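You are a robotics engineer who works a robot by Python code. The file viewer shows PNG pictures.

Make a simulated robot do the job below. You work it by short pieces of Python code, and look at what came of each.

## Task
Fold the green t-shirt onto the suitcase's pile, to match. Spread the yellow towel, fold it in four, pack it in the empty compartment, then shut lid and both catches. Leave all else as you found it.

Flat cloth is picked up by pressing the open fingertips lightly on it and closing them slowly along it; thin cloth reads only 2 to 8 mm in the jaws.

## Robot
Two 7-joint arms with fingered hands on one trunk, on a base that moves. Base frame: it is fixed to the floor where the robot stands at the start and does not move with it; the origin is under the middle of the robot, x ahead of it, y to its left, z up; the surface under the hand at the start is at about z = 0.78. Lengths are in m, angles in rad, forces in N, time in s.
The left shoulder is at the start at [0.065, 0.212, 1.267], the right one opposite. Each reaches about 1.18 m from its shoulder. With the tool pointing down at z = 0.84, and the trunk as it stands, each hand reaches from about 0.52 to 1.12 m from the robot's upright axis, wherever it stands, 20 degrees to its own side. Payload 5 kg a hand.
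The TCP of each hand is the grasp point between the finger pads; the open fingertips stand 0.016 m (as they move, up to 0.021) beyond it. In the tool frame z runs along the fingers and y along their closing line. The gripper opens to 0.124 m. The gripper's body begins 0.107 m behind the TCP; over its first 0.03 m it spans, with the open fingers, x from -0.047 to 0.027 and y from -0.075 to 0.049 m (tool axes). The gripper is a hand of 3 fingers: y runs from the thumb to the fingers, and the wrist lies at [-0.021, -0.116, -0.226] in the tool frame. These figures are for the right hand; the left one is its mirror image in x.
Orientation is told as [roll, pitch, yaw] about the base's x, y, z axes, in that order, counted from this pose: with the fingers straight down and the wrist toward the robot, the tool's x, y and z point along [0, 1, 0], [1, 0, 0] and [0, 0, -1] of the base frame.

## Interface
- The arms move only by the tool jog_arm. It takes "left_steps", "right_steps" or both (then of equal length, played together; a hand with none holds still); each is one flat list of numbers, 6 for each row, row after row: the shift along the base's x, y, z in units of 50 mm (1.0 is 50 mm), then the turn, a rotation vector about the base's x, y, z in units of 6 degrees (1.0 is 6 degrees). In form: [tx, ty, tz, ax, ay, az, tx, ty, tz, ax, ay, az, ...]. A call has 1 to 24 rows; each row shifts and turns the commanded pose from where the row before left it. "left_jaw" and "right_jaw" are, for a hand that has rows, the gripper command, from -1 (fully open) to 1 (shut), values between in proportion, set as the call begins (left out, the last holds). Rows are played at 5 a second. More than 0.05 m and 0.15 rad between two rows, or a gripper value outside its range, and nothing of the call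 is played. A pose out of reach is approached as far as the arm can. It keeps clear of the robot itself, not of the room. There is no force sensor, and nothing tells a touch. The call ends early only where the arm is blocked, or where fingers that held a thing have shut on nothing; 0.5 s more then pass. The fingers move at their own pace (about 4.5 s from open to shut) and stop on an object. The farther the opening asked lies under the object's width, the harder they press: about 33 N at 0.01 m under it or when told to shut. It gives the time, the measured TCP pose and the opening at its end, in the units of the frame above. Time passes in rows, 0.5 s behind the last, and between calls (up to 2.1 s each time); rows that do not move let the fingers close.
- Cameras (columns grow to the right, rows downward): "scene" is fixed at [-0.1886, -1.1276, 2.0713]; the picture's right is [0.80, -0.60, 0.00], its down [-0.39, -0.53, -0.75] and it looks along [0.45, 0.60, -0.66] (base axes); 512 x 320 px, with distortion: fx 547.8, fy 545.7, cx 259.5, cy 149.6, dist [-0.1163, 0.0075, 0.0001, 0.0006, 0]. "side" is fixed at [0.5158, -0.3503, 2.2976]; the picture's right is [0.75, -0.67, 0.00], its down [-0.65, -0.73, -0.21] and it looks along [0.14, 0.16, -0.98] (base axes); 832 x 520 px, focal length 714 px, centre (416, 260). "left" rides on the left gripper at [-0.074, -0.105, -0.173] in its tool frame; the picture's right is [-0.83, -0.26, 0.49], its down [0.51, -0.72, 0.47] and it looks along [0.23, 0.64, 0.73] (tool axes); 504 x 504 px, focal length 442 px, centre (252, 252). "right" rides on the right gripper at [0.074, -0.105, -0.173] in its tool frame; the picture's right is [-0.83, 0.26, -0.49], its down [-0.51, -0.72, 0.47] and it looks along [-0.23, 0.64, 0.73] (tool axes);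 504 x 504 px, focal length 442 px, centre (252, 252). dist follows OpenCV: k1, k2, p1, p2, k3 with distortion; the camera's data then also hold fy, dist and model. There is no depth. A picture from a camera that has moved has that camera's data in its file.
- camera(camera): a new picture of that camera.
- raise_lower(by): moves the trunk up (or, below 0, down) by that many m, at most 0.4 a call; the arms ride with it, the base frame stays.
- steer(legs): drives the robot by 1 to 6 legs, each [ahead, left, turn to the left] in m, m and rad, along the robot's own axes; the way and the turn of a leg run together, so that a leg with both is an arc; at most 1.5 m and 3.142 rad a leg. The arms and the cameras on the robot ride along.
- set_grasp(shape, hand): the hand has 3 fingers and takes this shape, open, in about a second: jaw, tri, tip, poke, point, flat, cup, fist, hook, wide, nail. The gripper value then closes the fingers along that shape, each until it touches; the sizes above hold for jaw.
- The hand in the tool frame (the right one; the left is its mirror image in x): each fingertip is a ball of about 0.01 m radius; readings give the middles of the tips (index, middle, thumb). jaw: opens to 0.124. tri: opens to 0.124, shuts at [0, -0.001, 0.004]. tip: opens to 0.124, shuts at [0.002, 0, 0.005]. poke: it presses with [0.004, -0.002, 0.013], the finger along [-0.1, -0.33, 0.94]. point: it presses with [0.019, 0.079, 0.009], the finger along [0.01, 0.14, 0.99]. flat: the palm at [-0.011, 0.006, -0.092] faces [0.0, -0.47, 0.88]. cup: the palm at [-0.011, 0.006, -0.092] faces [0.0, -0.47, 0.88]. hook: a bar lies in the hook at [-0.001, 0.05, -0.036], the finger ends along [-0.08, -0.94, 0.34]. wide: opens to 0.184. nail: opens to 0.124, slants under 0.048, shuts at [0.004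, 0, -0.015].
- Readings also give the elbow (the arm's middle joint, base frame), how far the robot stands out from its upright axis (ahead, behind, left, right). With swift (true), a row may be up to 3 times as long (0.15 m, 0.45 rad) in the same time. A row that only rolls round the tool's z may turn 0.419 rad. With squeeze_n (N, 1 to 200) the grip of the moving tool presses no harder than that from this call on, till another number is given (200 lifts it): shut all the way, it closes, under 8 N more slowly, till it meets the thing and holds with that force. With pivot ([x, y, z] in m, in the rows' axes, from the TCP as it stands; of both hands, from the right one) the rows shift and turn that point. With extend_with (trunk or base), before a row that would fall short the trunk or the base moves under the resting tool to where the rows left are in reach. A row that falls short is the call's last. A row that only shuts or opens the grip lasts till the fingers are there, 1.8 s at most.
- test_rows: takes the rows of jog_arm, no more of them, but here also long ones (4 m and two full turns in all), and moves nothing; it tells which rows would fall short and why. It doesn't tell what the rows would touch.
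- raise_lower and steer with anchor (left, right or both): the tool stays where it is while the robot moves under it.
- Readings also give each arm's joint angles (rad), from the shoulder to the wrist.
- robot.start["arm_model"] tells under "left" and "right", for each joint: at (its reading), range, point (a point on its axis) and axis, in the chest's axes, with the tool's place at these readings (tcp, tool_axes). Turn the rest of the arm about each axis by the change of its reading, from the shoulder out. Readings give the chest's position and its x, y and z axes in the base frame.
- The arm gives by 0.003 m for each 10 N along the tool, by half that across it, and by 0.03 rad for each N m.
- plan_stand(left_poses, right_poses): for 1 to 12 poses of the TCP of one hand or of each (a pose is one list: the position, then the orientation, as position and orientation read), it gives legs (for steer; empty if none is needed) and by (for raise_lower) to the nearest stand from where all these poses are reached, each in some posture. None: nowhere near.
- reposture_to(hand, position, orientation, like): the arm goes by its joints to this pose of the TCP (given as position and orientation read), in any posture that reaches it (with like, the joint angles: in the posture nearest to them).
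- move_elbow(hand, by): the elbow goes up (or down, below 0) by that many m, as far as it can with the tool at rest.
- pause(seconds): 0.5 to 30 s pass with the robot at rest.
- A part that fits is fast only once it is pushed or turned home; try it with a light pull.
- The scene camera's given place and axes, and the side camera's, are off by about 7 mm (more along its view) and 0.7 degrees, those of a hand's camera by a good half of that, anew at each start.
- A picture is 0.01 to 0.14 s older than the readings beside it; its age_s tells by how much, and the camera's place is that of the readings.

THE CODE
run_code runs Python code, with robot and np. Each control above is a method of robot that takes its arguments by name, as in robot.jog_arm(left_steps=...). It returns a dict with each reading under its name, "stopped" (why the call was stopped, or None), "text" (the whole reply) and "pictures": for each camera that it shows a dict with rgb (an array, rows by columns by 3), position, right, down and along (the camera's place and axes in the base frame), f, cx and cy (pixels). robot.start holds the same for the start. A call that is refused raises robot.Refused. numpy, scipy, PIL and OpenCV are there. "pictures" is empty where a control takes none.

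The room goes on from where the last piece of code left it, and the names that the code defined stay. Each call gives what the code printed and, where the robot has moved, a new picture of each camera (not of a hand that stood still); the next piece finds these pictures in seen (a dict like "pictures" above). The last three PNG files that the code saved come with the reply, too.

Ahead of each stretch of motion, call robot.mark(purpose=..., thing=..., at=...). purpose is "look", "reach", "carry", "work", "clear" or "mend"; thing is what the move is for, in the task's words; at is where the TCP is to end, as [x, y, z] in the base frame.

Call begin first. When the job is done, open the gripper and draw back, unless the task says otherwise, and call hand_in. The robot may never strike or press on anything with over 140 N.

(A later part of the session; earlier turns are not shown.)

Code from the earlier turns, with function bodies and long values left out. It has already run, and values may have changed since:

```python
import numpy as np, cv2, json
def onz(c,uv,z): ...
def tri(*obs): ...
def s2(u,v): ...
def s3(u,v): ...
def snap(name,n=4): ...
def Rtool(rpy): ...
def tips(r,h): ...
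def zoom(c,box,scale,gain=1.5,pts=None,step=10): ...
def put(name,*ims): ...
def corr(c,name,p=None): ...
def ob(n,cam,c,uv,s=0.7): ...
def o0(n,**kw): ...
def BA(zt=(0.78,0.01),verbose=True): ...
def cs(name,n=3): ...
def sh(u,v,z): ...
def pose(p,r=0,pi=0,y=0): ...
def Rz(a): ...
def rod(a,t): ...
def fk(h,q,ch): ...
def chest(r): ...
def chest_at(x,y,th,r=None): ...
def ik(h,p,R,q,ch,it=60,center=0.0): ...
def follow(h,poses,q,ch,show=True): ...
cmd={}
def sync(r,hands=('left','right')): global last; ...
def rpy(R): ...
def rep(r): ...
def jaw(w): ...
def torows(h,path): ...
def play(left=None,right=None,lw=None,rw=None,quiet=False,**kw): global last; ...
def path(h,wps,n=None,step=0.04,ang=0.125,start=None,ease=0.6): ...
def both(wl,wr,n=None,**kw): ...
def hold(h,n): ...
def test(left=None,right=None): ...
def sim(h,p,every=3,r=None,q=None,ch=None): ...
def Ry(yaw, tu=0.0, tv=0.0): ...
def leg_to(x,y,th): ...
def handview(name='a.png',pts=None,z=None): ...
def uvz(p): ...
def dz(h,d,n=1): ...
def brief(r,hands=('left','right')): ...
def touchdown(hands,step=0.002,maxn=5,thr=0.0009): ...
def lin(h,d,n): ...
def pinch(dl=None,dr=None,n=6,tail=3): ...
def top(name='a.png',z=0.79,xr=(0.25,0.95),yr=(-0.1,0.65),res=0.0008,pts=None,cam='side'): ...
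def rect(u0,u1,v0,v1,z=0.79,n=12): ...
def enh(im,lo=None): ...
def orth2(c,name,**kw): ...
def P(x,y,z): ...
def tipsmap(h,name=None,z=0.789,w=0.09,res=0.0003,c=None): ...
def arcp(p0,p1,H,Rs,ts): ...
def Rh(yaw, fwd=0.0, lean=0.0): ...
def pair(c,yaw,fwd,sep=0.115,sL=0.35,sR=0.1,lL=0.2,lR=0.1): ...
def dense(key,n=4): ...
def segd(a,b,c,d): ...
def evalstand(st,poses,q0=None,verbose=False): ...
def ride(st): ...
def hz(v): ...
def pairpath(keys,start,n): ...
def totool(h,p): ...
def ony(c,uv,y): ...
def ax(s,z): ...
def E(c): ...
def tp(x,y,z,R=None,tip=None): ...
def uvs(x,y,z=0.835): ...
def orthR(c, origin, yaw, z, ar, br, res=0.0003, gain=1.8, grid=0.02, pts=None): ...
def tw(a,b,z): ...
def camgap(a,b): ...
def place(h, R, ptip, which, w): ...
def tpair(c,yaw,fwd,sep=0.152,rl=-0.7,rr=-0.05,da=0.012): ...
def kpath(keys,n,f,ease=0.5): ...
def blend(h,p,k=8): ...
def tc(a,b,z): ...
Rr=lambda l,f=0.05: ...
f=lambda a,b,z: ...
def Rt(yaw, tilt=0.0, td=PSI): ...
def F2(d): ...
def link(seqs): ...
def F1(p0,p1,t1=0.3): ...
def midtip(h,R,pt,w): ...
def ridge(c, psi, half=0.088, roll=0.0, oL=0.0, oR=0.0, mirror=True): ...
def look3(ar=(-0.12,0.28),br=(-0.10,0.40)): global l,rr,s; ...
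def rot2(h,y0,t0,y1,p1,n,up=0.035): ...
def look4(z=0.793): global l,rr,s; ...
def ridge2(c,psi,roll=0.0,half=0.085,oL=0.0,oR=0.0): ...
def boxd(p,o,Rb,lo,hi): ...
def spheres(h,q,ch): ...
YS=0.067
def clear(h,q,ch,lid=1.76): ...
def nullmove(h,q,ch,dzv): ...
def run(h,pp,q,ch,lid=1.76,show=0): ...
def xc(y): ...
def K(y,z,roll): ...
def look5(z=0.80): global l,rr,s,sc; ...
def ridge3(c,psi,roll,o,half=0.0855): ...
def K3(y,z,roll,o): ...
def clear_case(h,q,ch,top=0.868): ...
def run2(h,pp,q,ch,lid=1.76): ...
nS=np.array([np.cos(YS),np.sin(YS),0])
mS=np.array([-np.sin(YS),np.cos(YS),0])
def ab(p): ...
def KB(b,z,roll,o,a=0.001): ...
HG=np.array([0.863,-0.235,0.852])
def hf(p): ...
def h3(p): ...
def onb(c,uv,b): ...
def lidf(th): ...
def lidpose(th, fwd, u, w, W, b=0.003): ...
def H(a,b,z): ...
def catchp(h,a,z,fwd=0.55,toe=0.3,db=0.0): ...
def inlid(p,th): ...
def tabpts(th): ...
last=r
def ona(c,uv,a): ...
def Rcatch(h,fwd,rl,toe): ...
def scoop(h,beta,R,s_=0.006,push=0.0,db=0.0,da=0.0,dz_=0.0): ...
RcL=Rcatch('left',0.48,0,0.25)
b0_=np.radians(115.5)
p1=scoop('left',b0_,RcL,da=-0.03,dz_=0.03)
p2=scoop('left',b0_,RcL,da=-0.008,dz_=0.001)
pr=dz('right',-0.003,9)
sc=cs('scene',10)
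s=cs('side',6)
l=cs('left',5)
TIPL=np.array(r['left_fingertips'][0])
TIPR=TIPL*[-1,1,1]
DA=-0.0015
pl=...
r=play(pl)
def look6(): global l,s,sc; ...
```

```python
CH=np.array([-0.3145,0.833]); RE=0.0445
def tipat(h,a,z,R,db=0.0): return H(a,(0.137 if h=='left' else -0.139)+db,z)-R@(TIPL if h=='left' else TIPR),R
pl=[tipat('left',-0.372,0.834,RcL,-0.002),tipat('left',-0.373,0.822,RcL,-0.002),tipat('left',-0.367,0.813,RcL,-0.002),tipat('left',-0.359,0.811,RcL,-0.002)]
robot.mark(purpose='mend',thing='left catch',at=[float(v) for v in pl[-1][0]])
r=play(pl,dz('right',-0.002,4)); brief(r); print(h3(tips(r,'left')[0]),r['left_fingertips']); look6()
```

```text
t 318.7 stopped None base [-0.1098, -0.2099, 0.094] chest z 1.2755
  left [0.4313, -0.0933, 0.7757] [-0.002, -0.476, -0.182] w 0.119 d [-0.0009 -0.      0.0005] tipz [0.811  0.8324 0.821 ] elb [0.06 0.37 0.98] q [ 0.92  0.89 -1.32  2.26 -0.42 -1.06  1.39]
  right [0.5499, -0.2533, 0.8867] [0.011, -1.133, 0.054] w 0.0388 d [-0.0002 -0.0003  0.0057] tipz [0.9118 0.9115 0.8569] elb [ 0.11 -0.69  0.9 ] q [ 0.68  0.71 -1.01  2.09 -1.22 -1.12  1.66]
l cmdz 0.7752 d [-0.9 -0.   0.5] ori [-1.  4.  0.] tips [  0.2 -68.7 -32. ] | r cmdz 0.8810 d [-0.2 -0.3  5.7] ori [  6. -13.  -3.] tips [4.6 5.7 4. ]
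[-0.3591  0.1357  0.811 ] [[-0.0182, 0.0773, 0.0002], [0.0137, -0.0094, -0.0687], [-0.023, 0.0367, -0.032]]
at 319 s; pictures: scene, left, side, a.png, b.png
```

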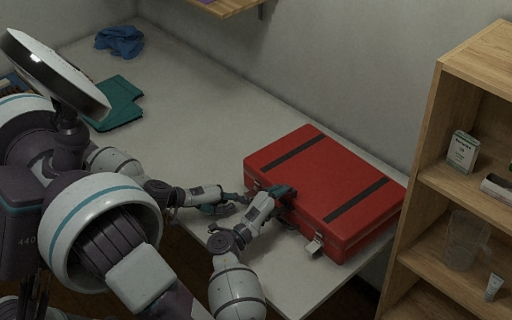

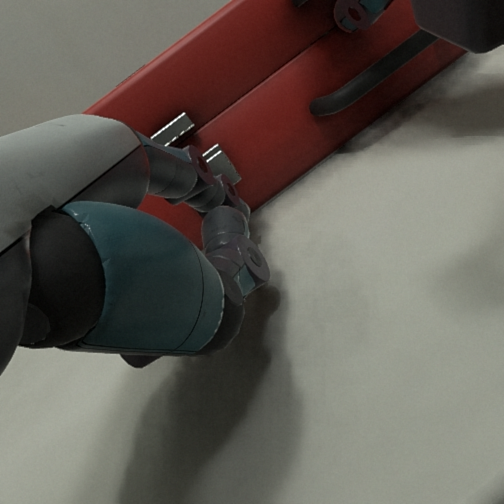

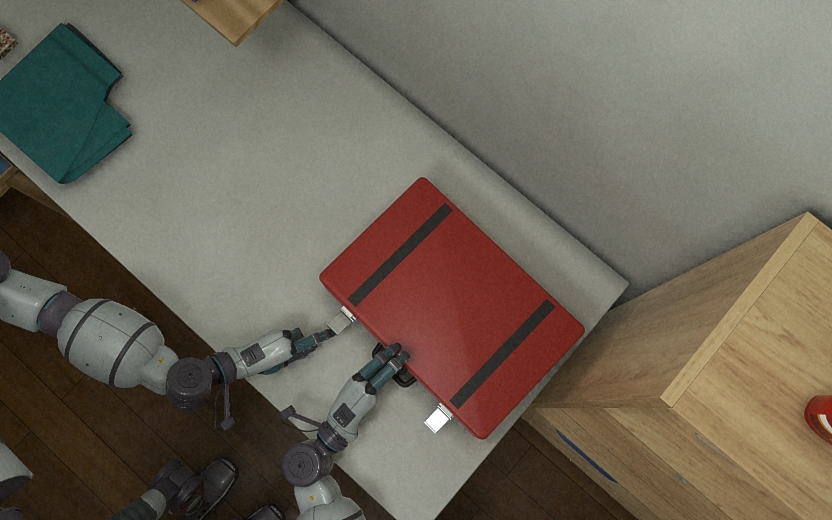

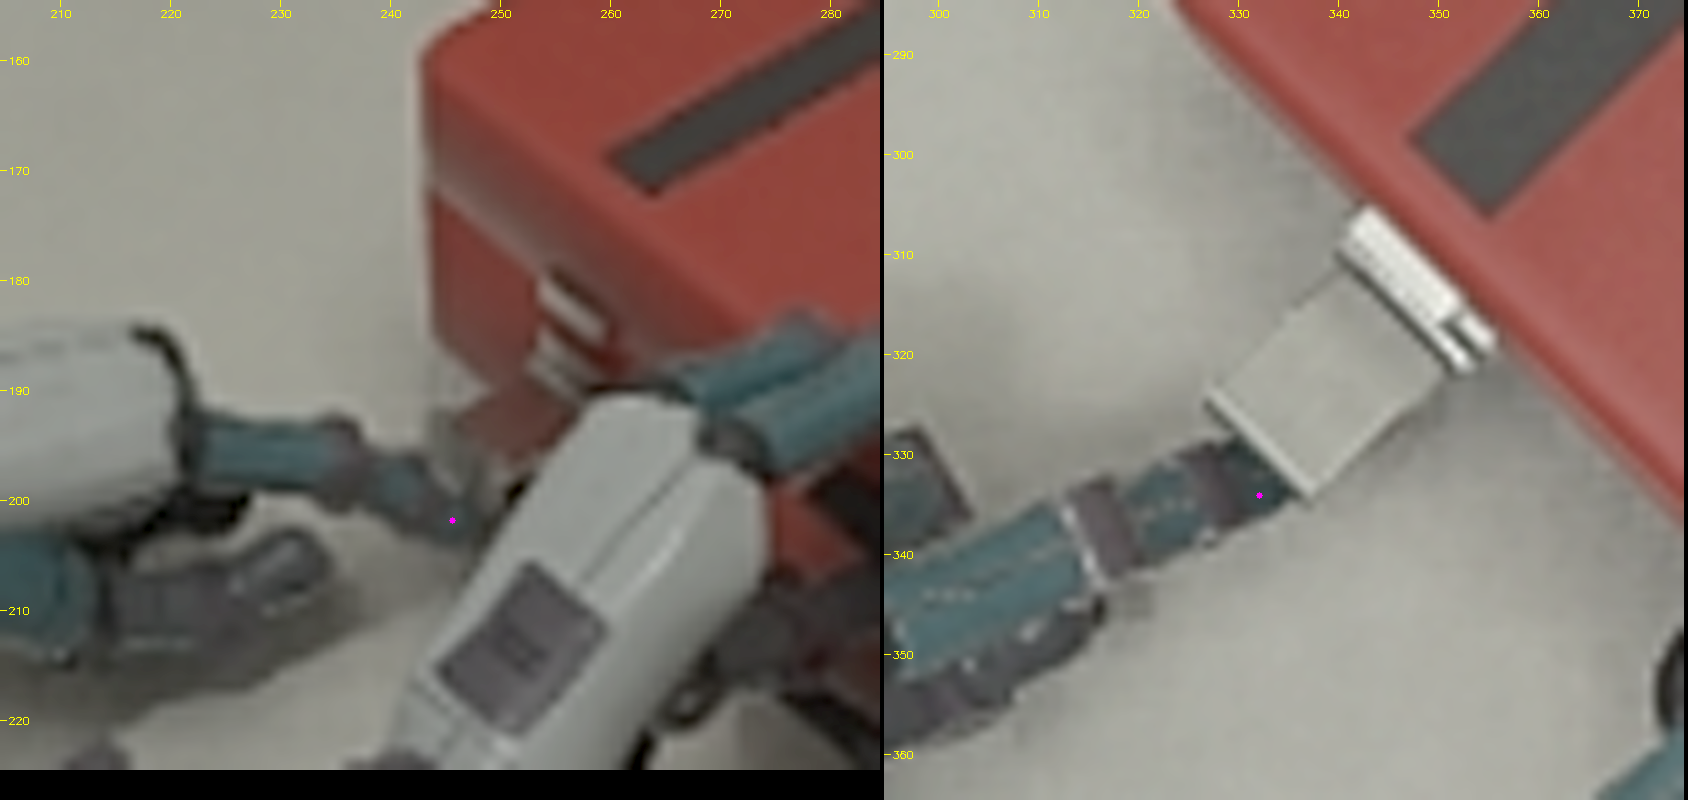

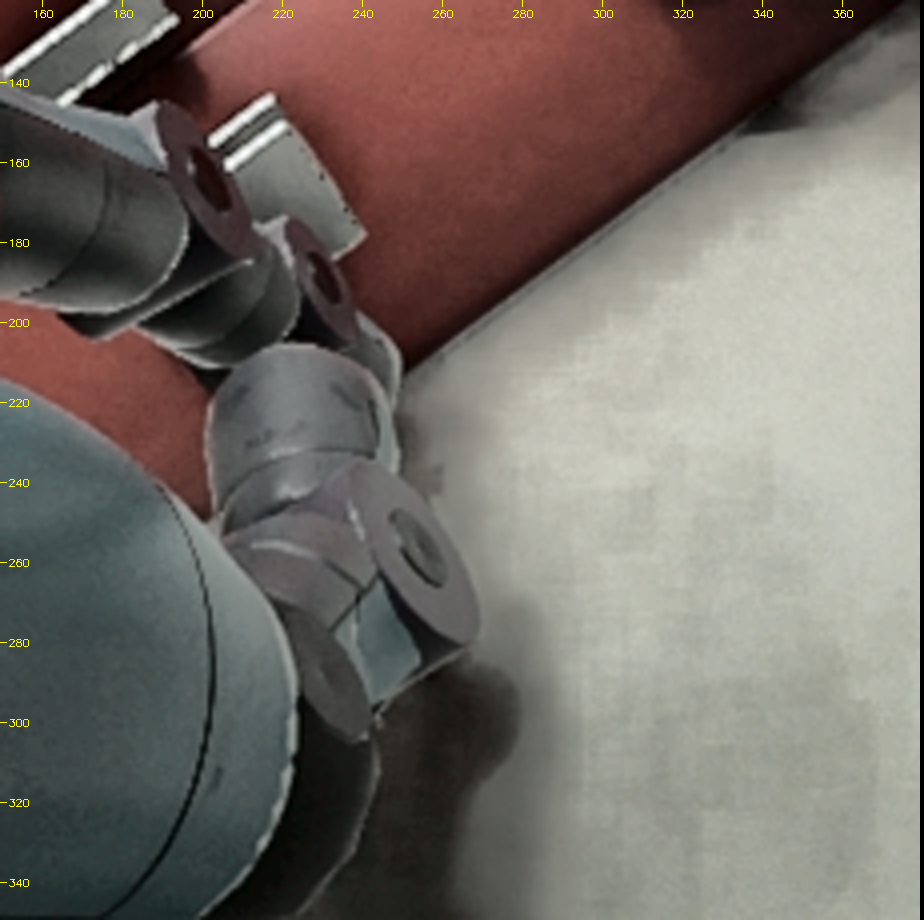

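```python
print('lip',h3(ona(l,(241,178),-0.3565)))
pl=[scoop('left',np.radians(b),RcL,s_=s_,push=pu,db=-0.002) for b,s_,pu in((96,0.014,0.0),(89,0.014,0.001),(80,0.014,0.002),(70,0.014,0.002),(60,0.014,0.002),(52,0.014,0.002))]
print([h3(p+R@TIPL).tolist() for p,R in pl])
robot.mark(purpose='work',thing='left catch',at=[float(v) for v in scoop('left',np.radians(12),RcL)[0]])
r=play(pl); brief(r); print(h3(tips(r,'left')[0]),r['left_fingertips']); look6()
```

```text
lip [-0.3565  0.1217  0.826 ]
[[-0.3586, 0.135, 0.8114], [-0.358, 0.135, 0.8174], [-0.3565, 0.135, 0.8249], [-0.3545, 0.135, 0.8324], [-0.3512, 0.135, 0.8395], [-0.3478, 0.135, 0.8446]]
t 320.3 stopped None base [-0.1098, -0.2099, 0.094] chest z 1.2755
  left [0.4426, -0.0926, 0.8091] [0.0, -0.476, -0.183] w 0.119 d [-0.0008 -0.0001  0.0003] tipz [0.8453 0.8659 0.8544] elb [0.07 0.37 0.99] q [ 0.96  0.89 -1.29  2.3  -0.34 -1.09  1.34]
  right [0.5503, -0.2535, 0.8868] [0.009, -1.133, 0.054] w 0.0395 d [ 0.0002 -0.0005  0.0058] tipz [0.9119 0.9116 0.857 ] elb [ 0.11 -0.69  0.9 ] q [ 0.68  0.71 -1.01  2.09 -1.22 -1.12  1.66]
l cmdz 0.8088 d [-0.8 -0.1  0.3] ori [ 1.  4. -0.] tips [ -0.3 -68.7 -32. ] | r cmdz 0.8810 d [ 0.2 -0.5  5.8] ori [  5. -13.  -5.] tips [4.6 5.7 4. ]
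[-0.3472  0.1347  0.8453] [[-0.0189, 0.0784, -0.0003], [0.0137, -0.0094, -0.0687], [-0.023, 0.0367, -0.032]]
at 320 s; pictures: scene, left, side, a.png, b.png
```

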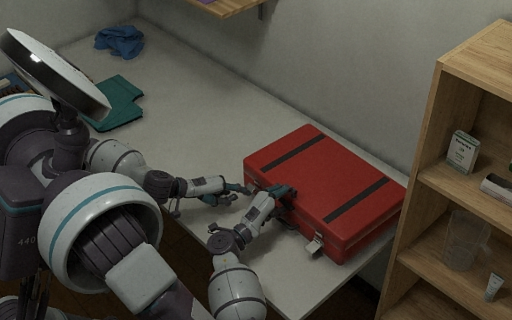

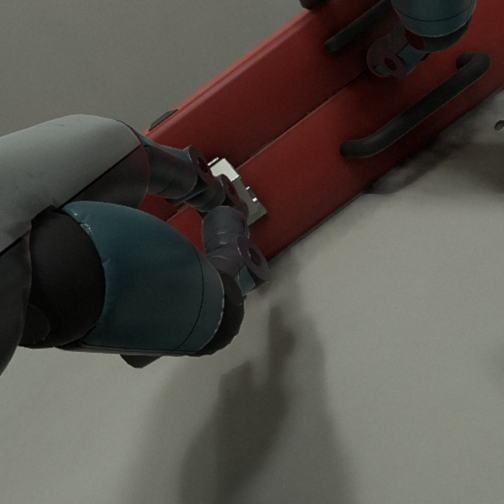

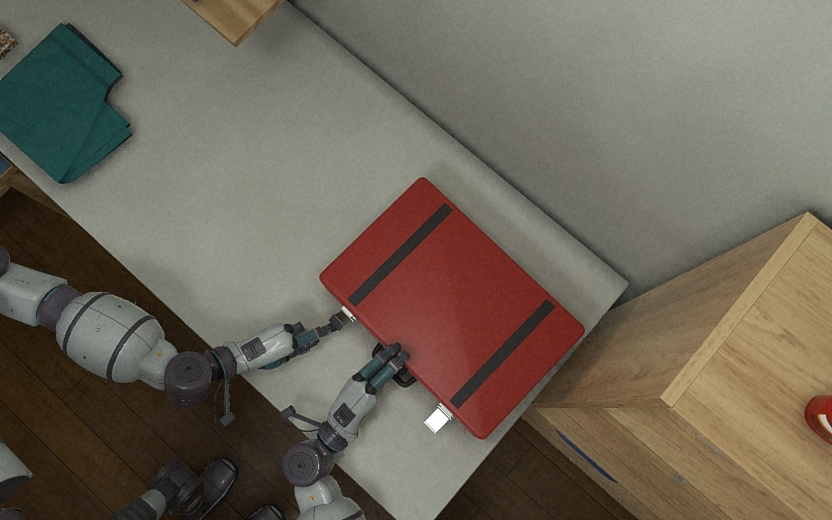

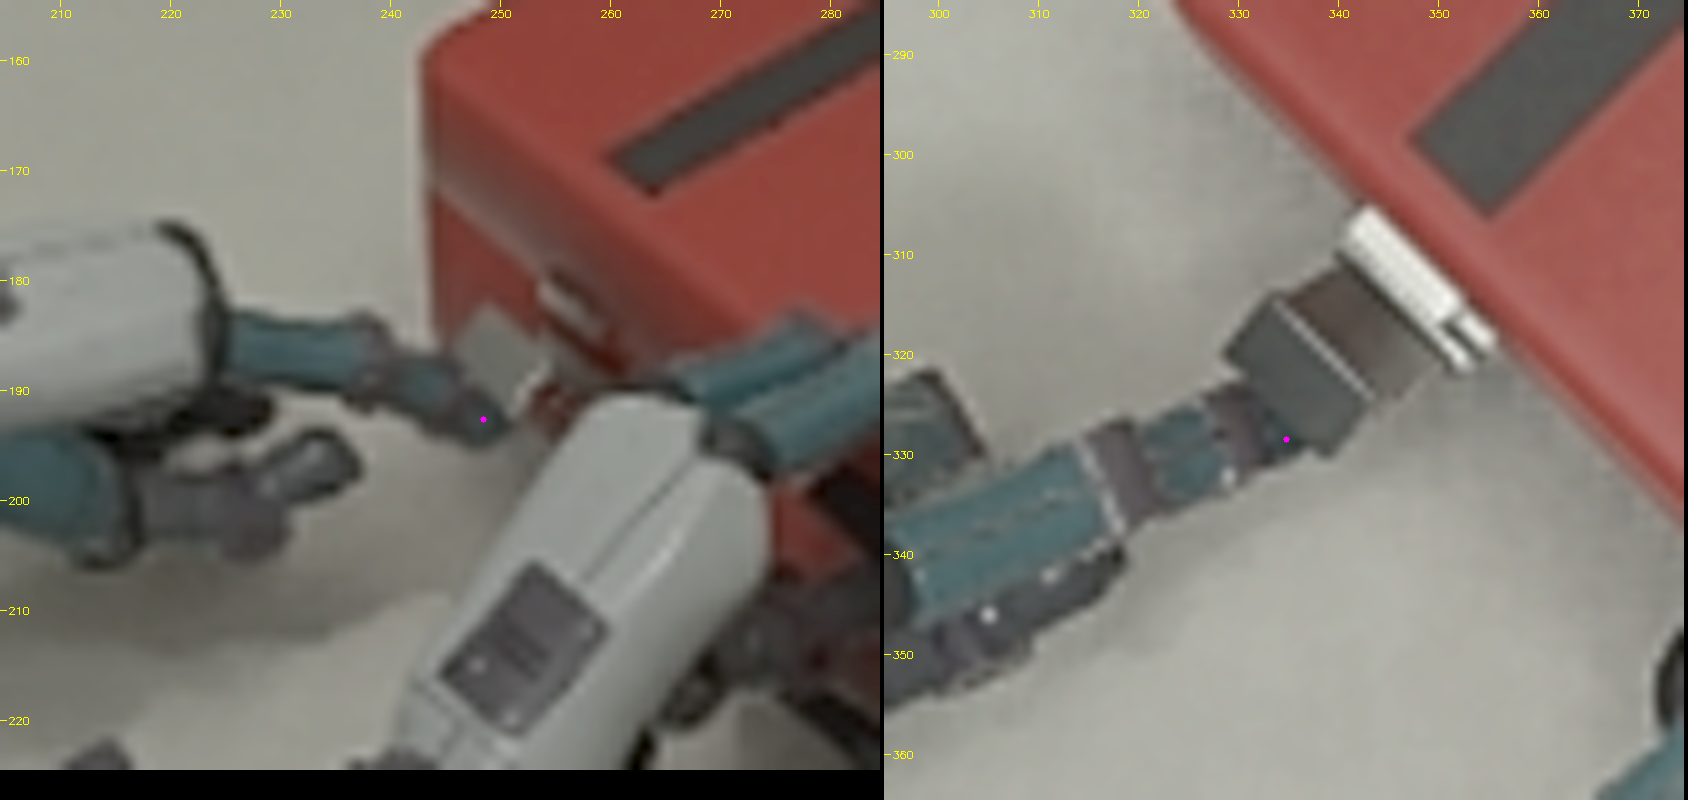

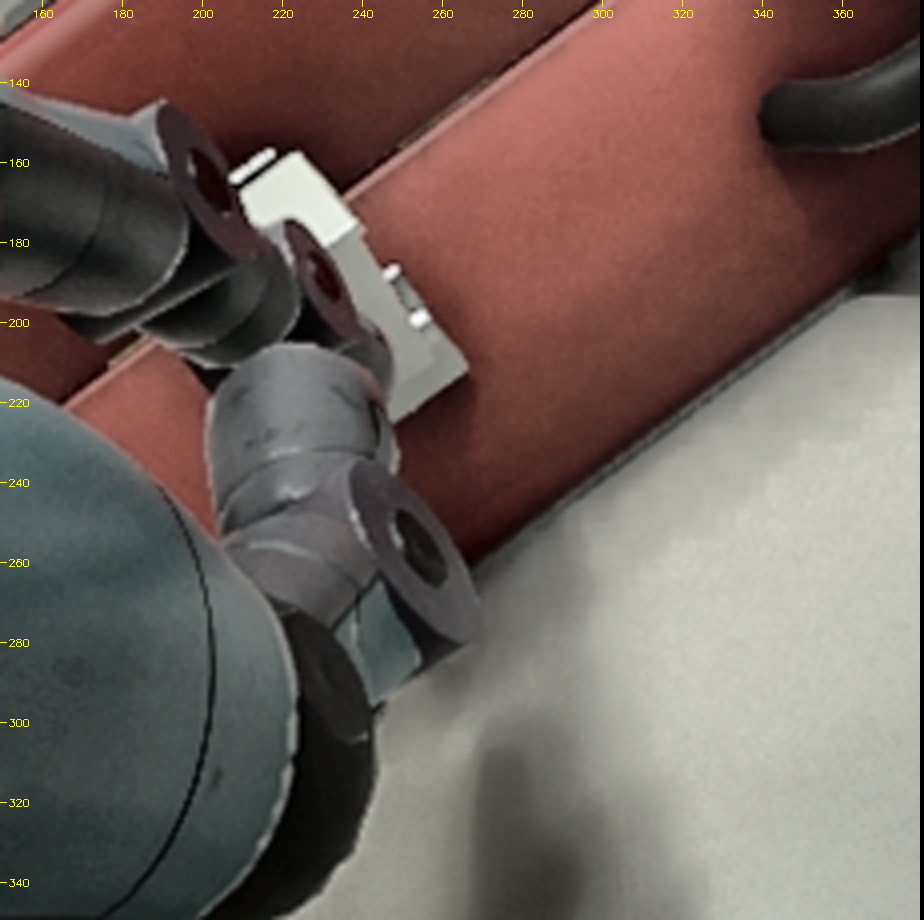

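```python
pl=[scoop('left',np.radians(b),RcL,s_=s_,push=pu,db=-0.002) for b,s_,pu in((43,0.0135,0.002),(33,0.0125,0.002),(24,0.0115,0.002),(17,0.0105,0.002),(12,0.010,0.002),(12,0.010,0.003))]
print([h3(p+R@TIPL).tolist() for p,R in pl])
r=play(pl); brief(r); print(h3(tips(r,'left')[0]),r['left_fingertips']); look6()
```

```text
[[-0.3433, 0.135, 0.8502], [-0.3378, 0.135, 0.8558], [-0.3322, 0.135, 0.8599], [-0.3277, 0.135, 0.8627], [-0.3242, 0.135, 0.864], [-0.3234, 0.135, 0.8646]]
t 322.0 stopped None base [-0.1099, -0.2099, 0.094] chest z 1.2753
  left [0.4649, -0.0915, 0.8291] [0.0, -0.48, -0.188] w 0.119 d [-0.0028 -0.0006  0.0003] tipz [0.861  0.8857 0.8744] elb [0.09 0.37 1.  ] q [ 1.02  0.89 -1.28  2.3  -0.26 -1.09  1.31]
  right [0.5502, -0.2531, 0.887] [0.007, -1.132, 0.056] w 0.0399 d [ 0.0001 -0.0001  0.006 ] tipz [0.9111 0.9124 0.8572] elb [ 0.11 -0.69  0.9 ] q [ 0.68  0.71 -1.01  2.09 -1.22 -1.12  1.66]
l cmdz 0.8288 d [-2.8 -0.6  0.3] ori [ 0.  0. -5.] tips [  2.2 -68.7 -32. ] | r cmdz 0.8810 d [ 0.1 -0.1  6. ] ori [  4. -12.  -5.] tips [4.4 4.9 4. ]
[-0.3285  0.1344  0.861 ] [[-0.0194, 0.0734, 0.0022], [0.0137, -0.0094, -0.0687], [-0.023, 0.0367, -0.032]]
at 322 s; pictures: scene, left, side, a.png, b.png
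```

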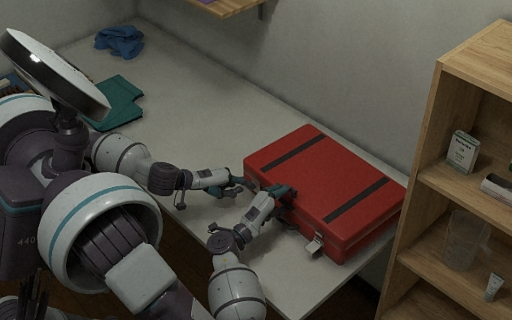

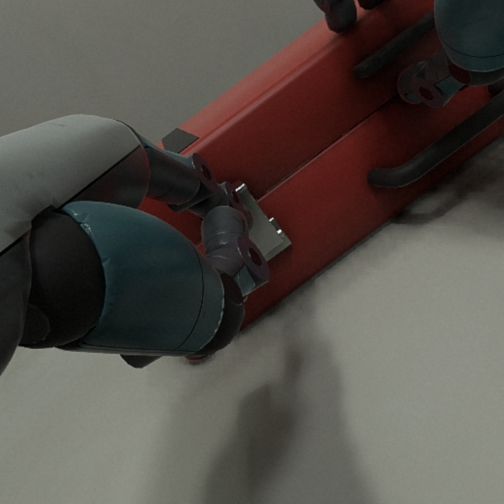

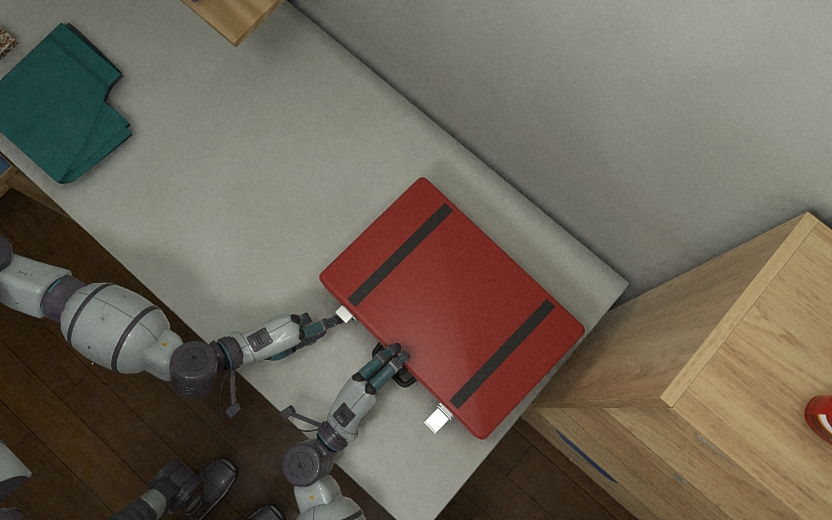

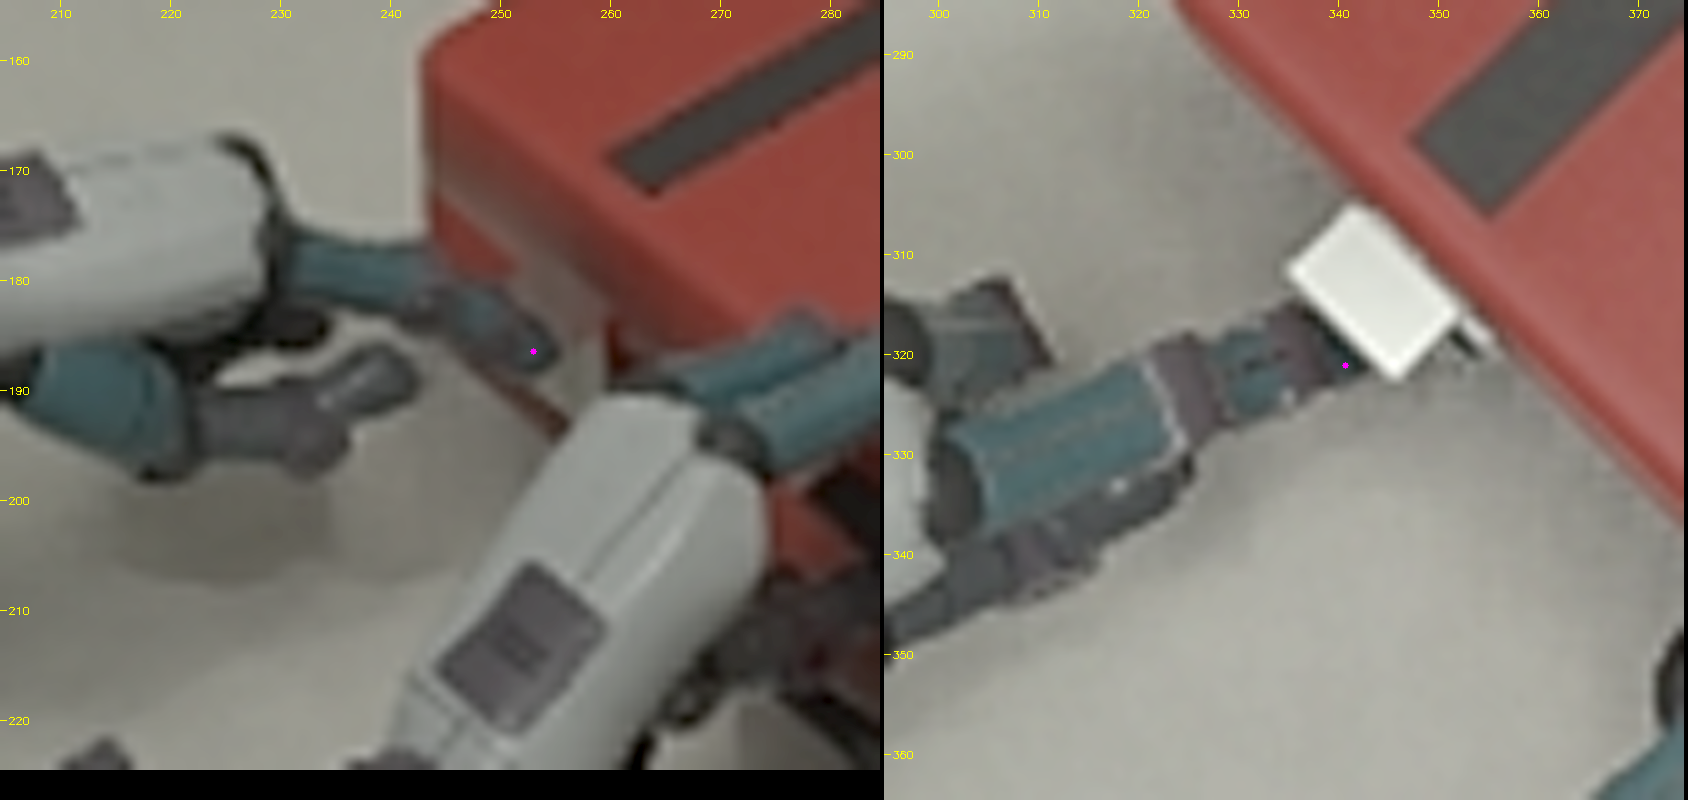

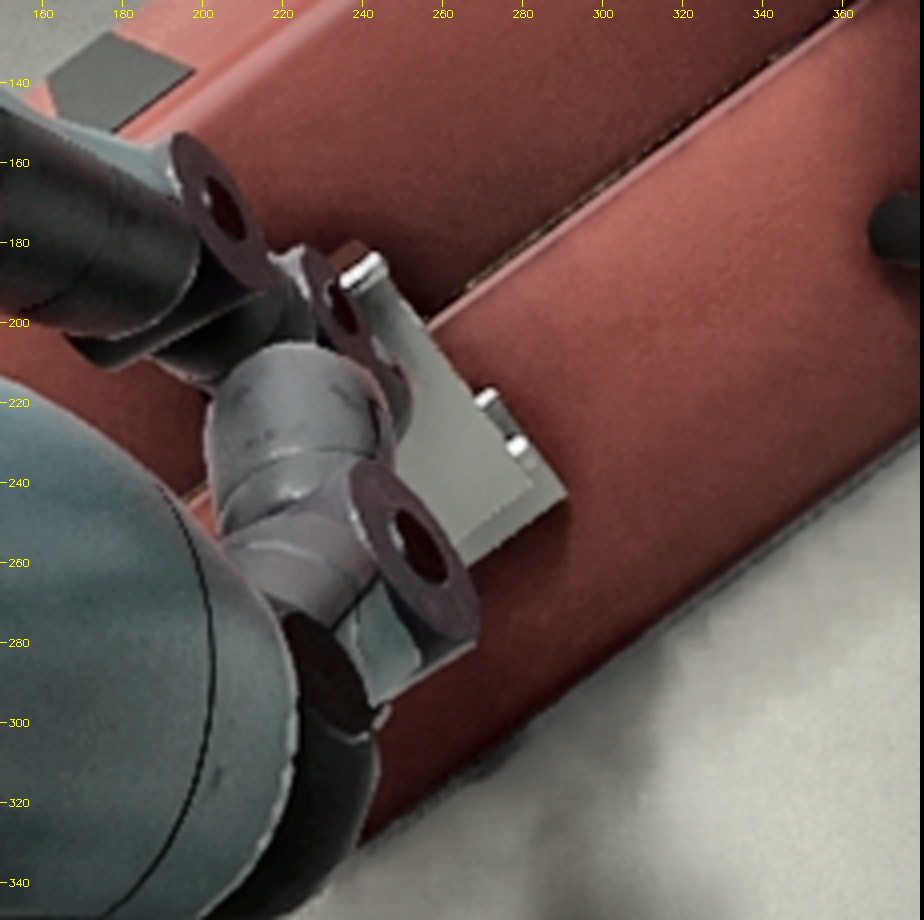

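```python
s=cs('side',16)
im=orthR(s,HG-0.31*nS+0.139*mS,YS,0.876,(-0.03,0.03),(-0.04,0.04),res=0.0001,grid=0.005,gain=1.0)
im2=orthR(s,HG-0.31*nS+0.139*mS,YS,0.835,(-0.03,0.03),(-0.04,0.04),res=0.0001,grid=0.005,gain=1.0)
put('a.png',im,im2)
put('b.png',orthR(s,HG-0.33*nS-0.139*mS,YS,0.83,(-0.04,0.04),(-0.04,0.04),res=0.0001,grid=0.005,gain=1.0))
print([h3(ona(l,u,a)) for u,a in(((244,183),-0.322),((247,187),-0.322),((283,240),-0.317),((292,243),-0.307))])
```

```text
[array([-0.322 ,  0.1209,  0.8758]), array([-0.322 ,  0.1208,  0.8728]), array([-0.317 ,  0.1209,  0.8308]), array([-0.307 ,  0.1164,  0.8213])]
at 322 s; pictures: a.png, b.png
```

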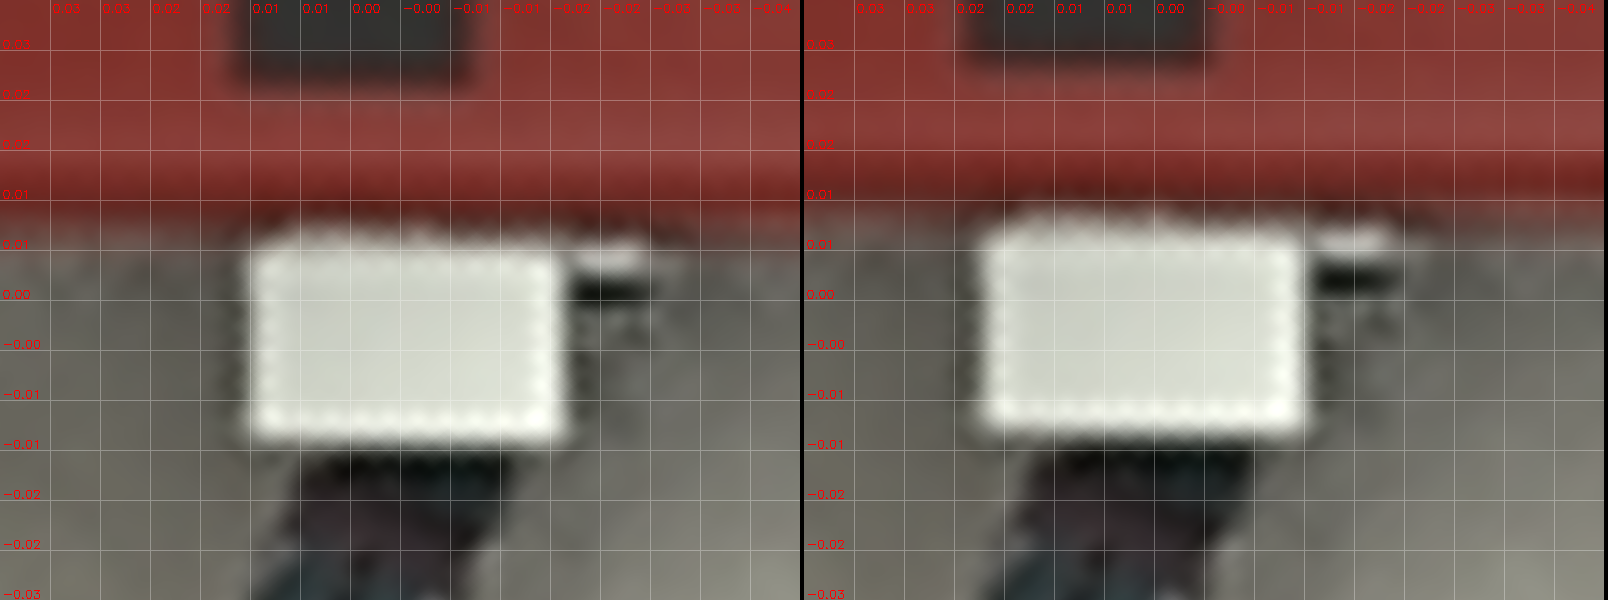

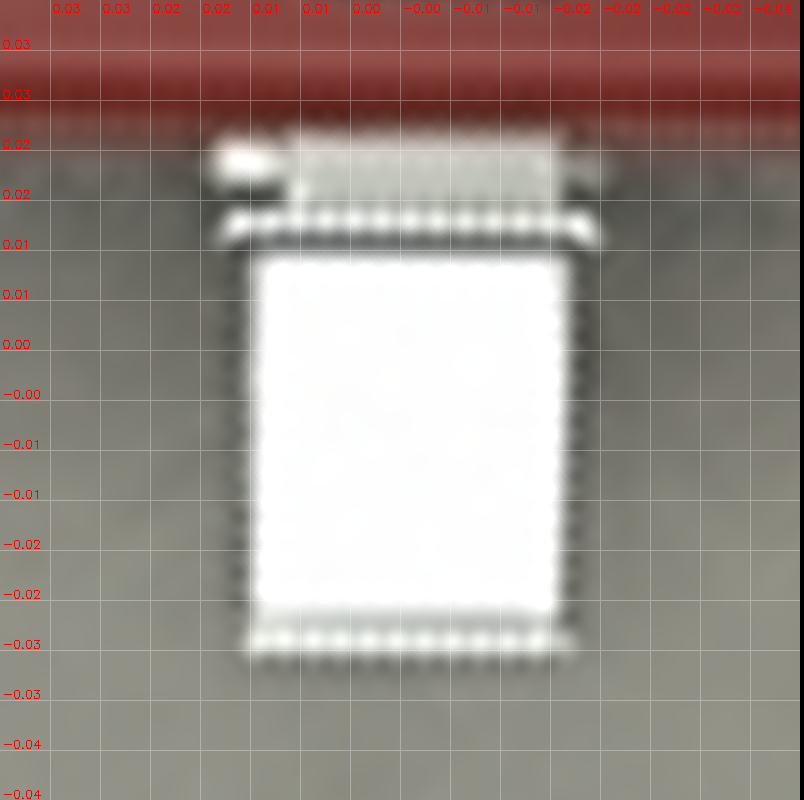

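```python
s0=s
r=play(lin('left',0.0045*nS+np.array([0,0,-0.001]),2)); brief(r); print(h3(tips(r,'left')[0]),r['left_fingertips'])
s=cs('side',16); l=cs('left',5)
put('a.png',orthR(s0,HG-0.31*nS+0.139*mS,YS,0.876,(-0.03,0.03),(-0.04,0.04),res=0.0001,grid=0.005,gain=1.0),orthR(s,HG-0.31*nS+0.139*mS,YS,0.876,(-0.03,0.03),(-0.04,0.04),res=0.0001,grid=0.005,gain=1.0))
put('b.png',zoom(E(l),(150,120,380,350),4,gain=1.0,step=20))
```

```text
t 323.0 stopped None base [-0.1098, -0.2099, 0.094] chest z 1.2753
  left [0.4689, -0.091, 0.8268] [0.002, -0.478, -0.192] w 0.119 d [-0.0033 -0.0004 -0.001 ] tipz [0.86   0.8835 0.8721] elb [0.09 0.37 1.  ] q [ 1.02  0.89 -1.28  2.28 -0.26 -1.08  1.31]
  right [0.5512, -0.253, 0.8865] [0.007, -1.131, 0.056] w 0.0399 d [ 0.0011 -0.      0.0055] tipz [0.912  0.9119 0.8567] elb [ 0.11 -0.69  0.9 ] q [ 0.68  0.71 -1.01  2.09 -1.22 -1.12  1.66]
l cmdz 0.8278 d [-3.3 -0.4 -1. ] ori [ 2.  2. -8.] tips [  0.9 -68.7 -32. ] | r cmdz 0.8810 d [ 1.1 -0.   5.5] ori [  4. -11.  -5.] tips [4.6 4.9 4. ]
[-0.3245  0.135   0.86  ] [[-0.0188, 0.0739, 0.0009], [0.0137, -0.0094, -0.0687], [-0.023, 0.0367, -0.032]]
at 323 s; pictures: scene, left, side, a.png, b.png
```

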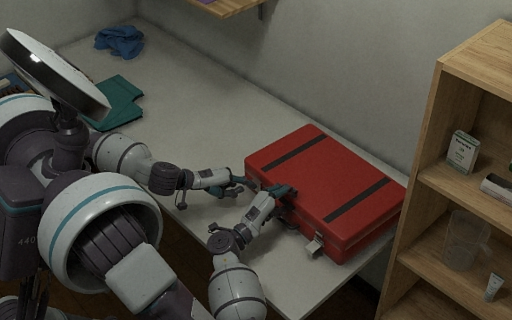

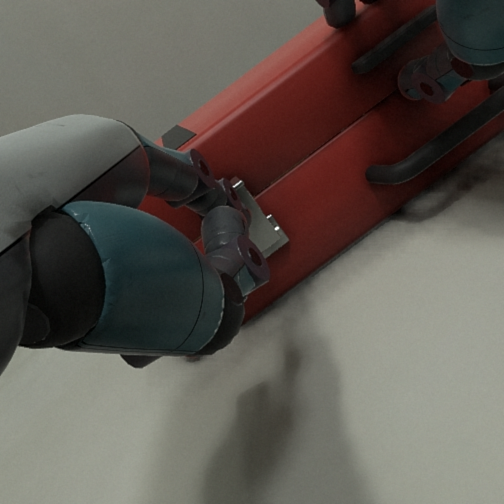

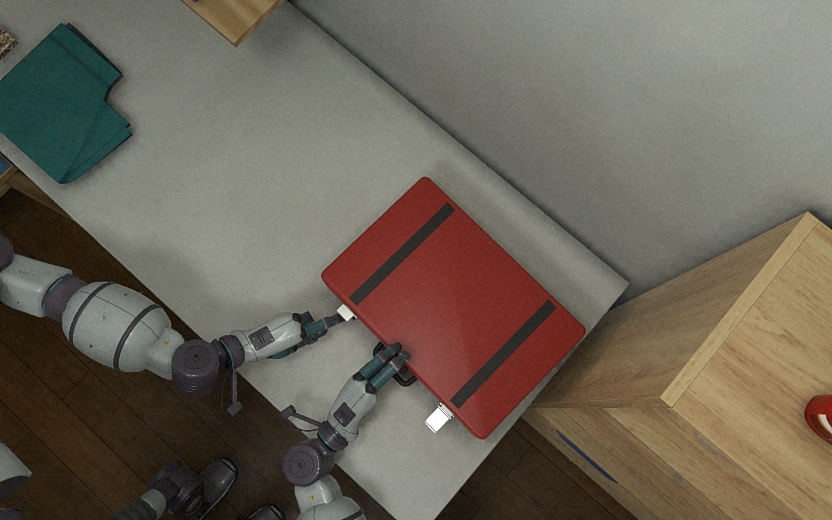

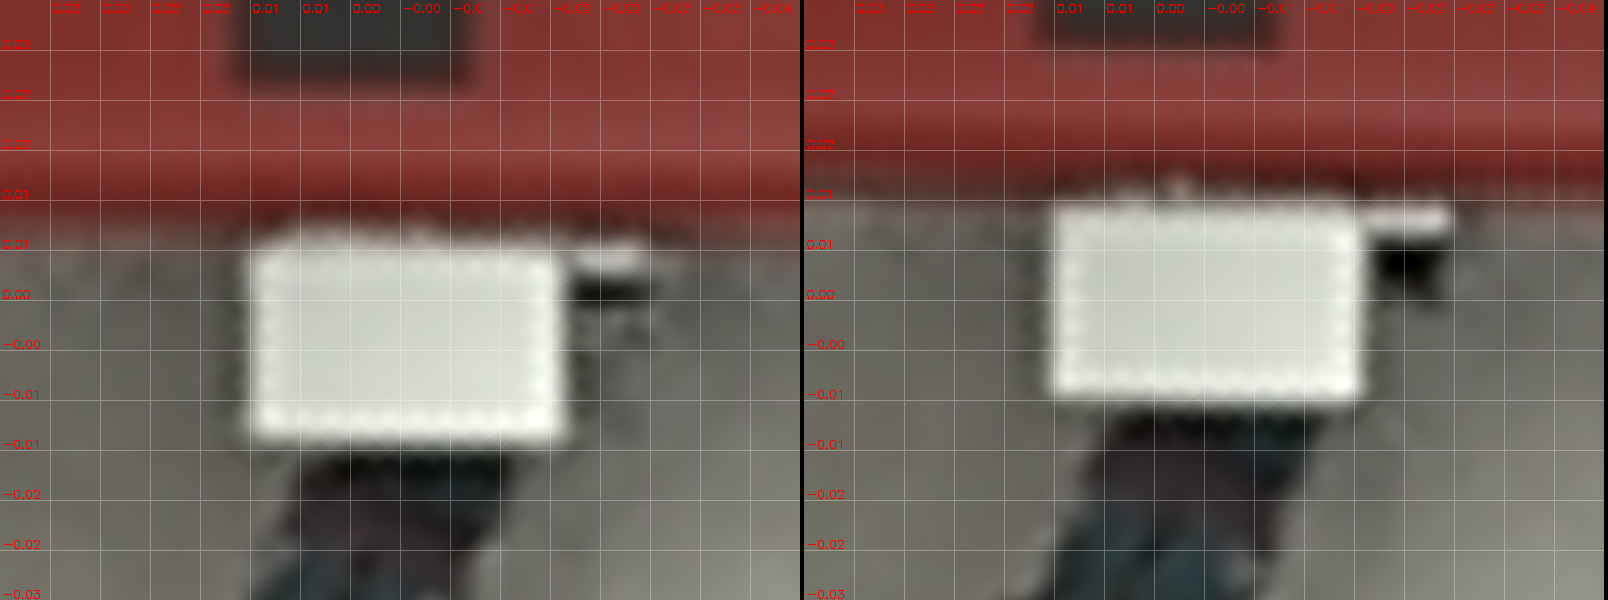

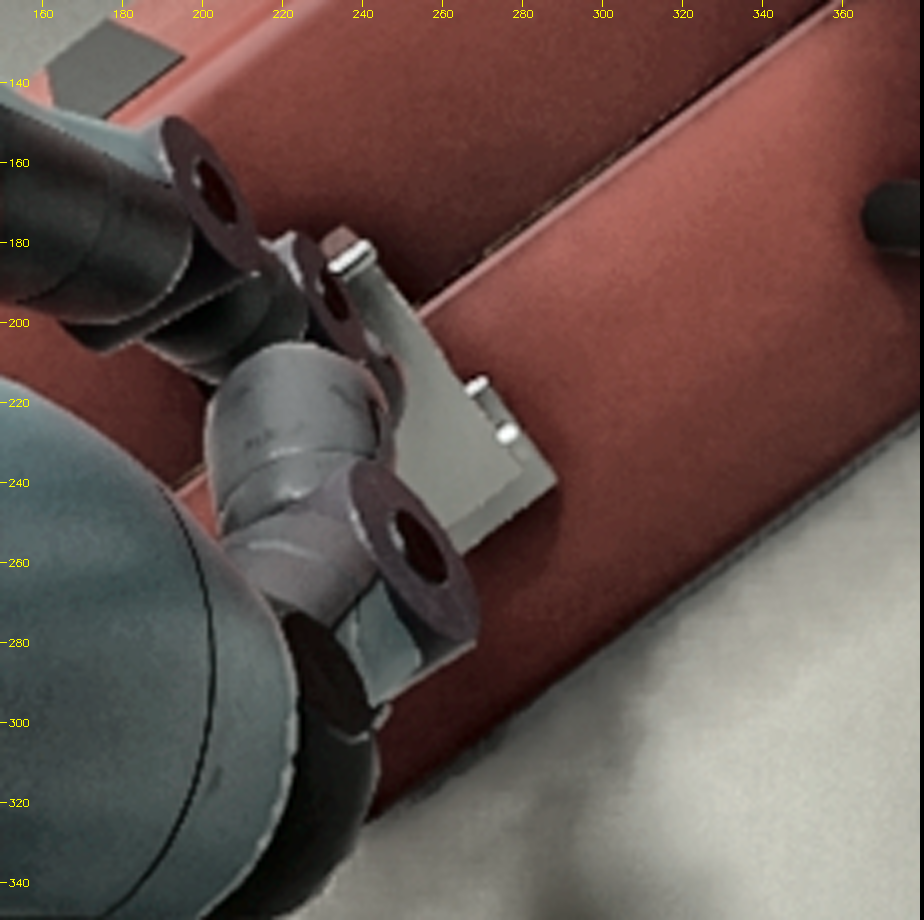

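```python
robot.mark(purpose='work',thing='left catch',at=[float(v) for v in cmd['right'][0]+[0,0,0.017]])
pl=path('left',[(cmd['left'][0]-0.03*nS+[0,0,-0.002],cmd['left'][1]),(cmd['left'][0]-0.045*nS+0.04*mS+[0,0,0.02],cmd['left'][1])],7)
pr=hold('right',2)+lin('right',np.array([0,0,0.017])+0.002*nS,5)
print(camgap(pl,pr).min())
r=play(pl,pr); brief(r); print(inlid(tips(r,'right'),0.0),r['right_fingertips'])
s=cs('side',10); l=cs('left',5); rr=cs('right',4)
put('a.png',orthR(s,HG-0.31*nS+0.139*mS,YS,0.876,(-0.03,0.03),(-0.04,0.04),res=0.0001,grid=0.005,gain=1.0),zoom(E(rr),(0,200,330,504),2.5,gain=1.0,step=20))
put('b.png',zoom(E(l),(220,100,504,384),3.5,gain=1.0,step=20))
```

```text
0.07
t 324.9 stopped None base [-0.1099, -0.2099, 0.094] chest z 1.2754
  left [0.4243, -0.0533, 0.8487] [-0.002, -0.478, -0.183] w 0.119 d [-0.0003  0.0004  0.0009] tipz [0.8835 0.9054 0.894 ] elb [0.05 0.41 1.03] q [ 0.97  1.02 -1.26  2.41 -0.28 -1.08  1.35]
  right [0.5516, -0.2531, 0.8983] [-0.007, -1.12, 0.072] w 0.0381 d [-0.0005 -0.0002  0.0003] tipz [0.9224 0.9222 0.8686] elb [ 0.11 -0.69  0.9 ] q [ 0.68  0.72 -1.    2.12 -1.18 -1.12  1.62]
l cmdz 0.8478 d [-0.3  0.4  0.9] ori [-1.  2. -1.] tips [  0.6 -68.7 -32. ] | r cmdz 0.8980 d [-0.5 -0.2  0.3] ori [-3. -0. -1.] tips [5.6 4.7 2.9]
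[[ 0.294   0.0704  0.0117]
 [ 0.2952  0.0702 -0.0135]
 [ 0.3231  0.0166  0.0019]] [[0.0089, 0.0295, 0.0056], [-0.0163, 0.0288, 0.0047], [-0.0008, -0.0316, 0.0029]]
at 325 s; pictures: scene, right, left, side, a.png, b.png
```

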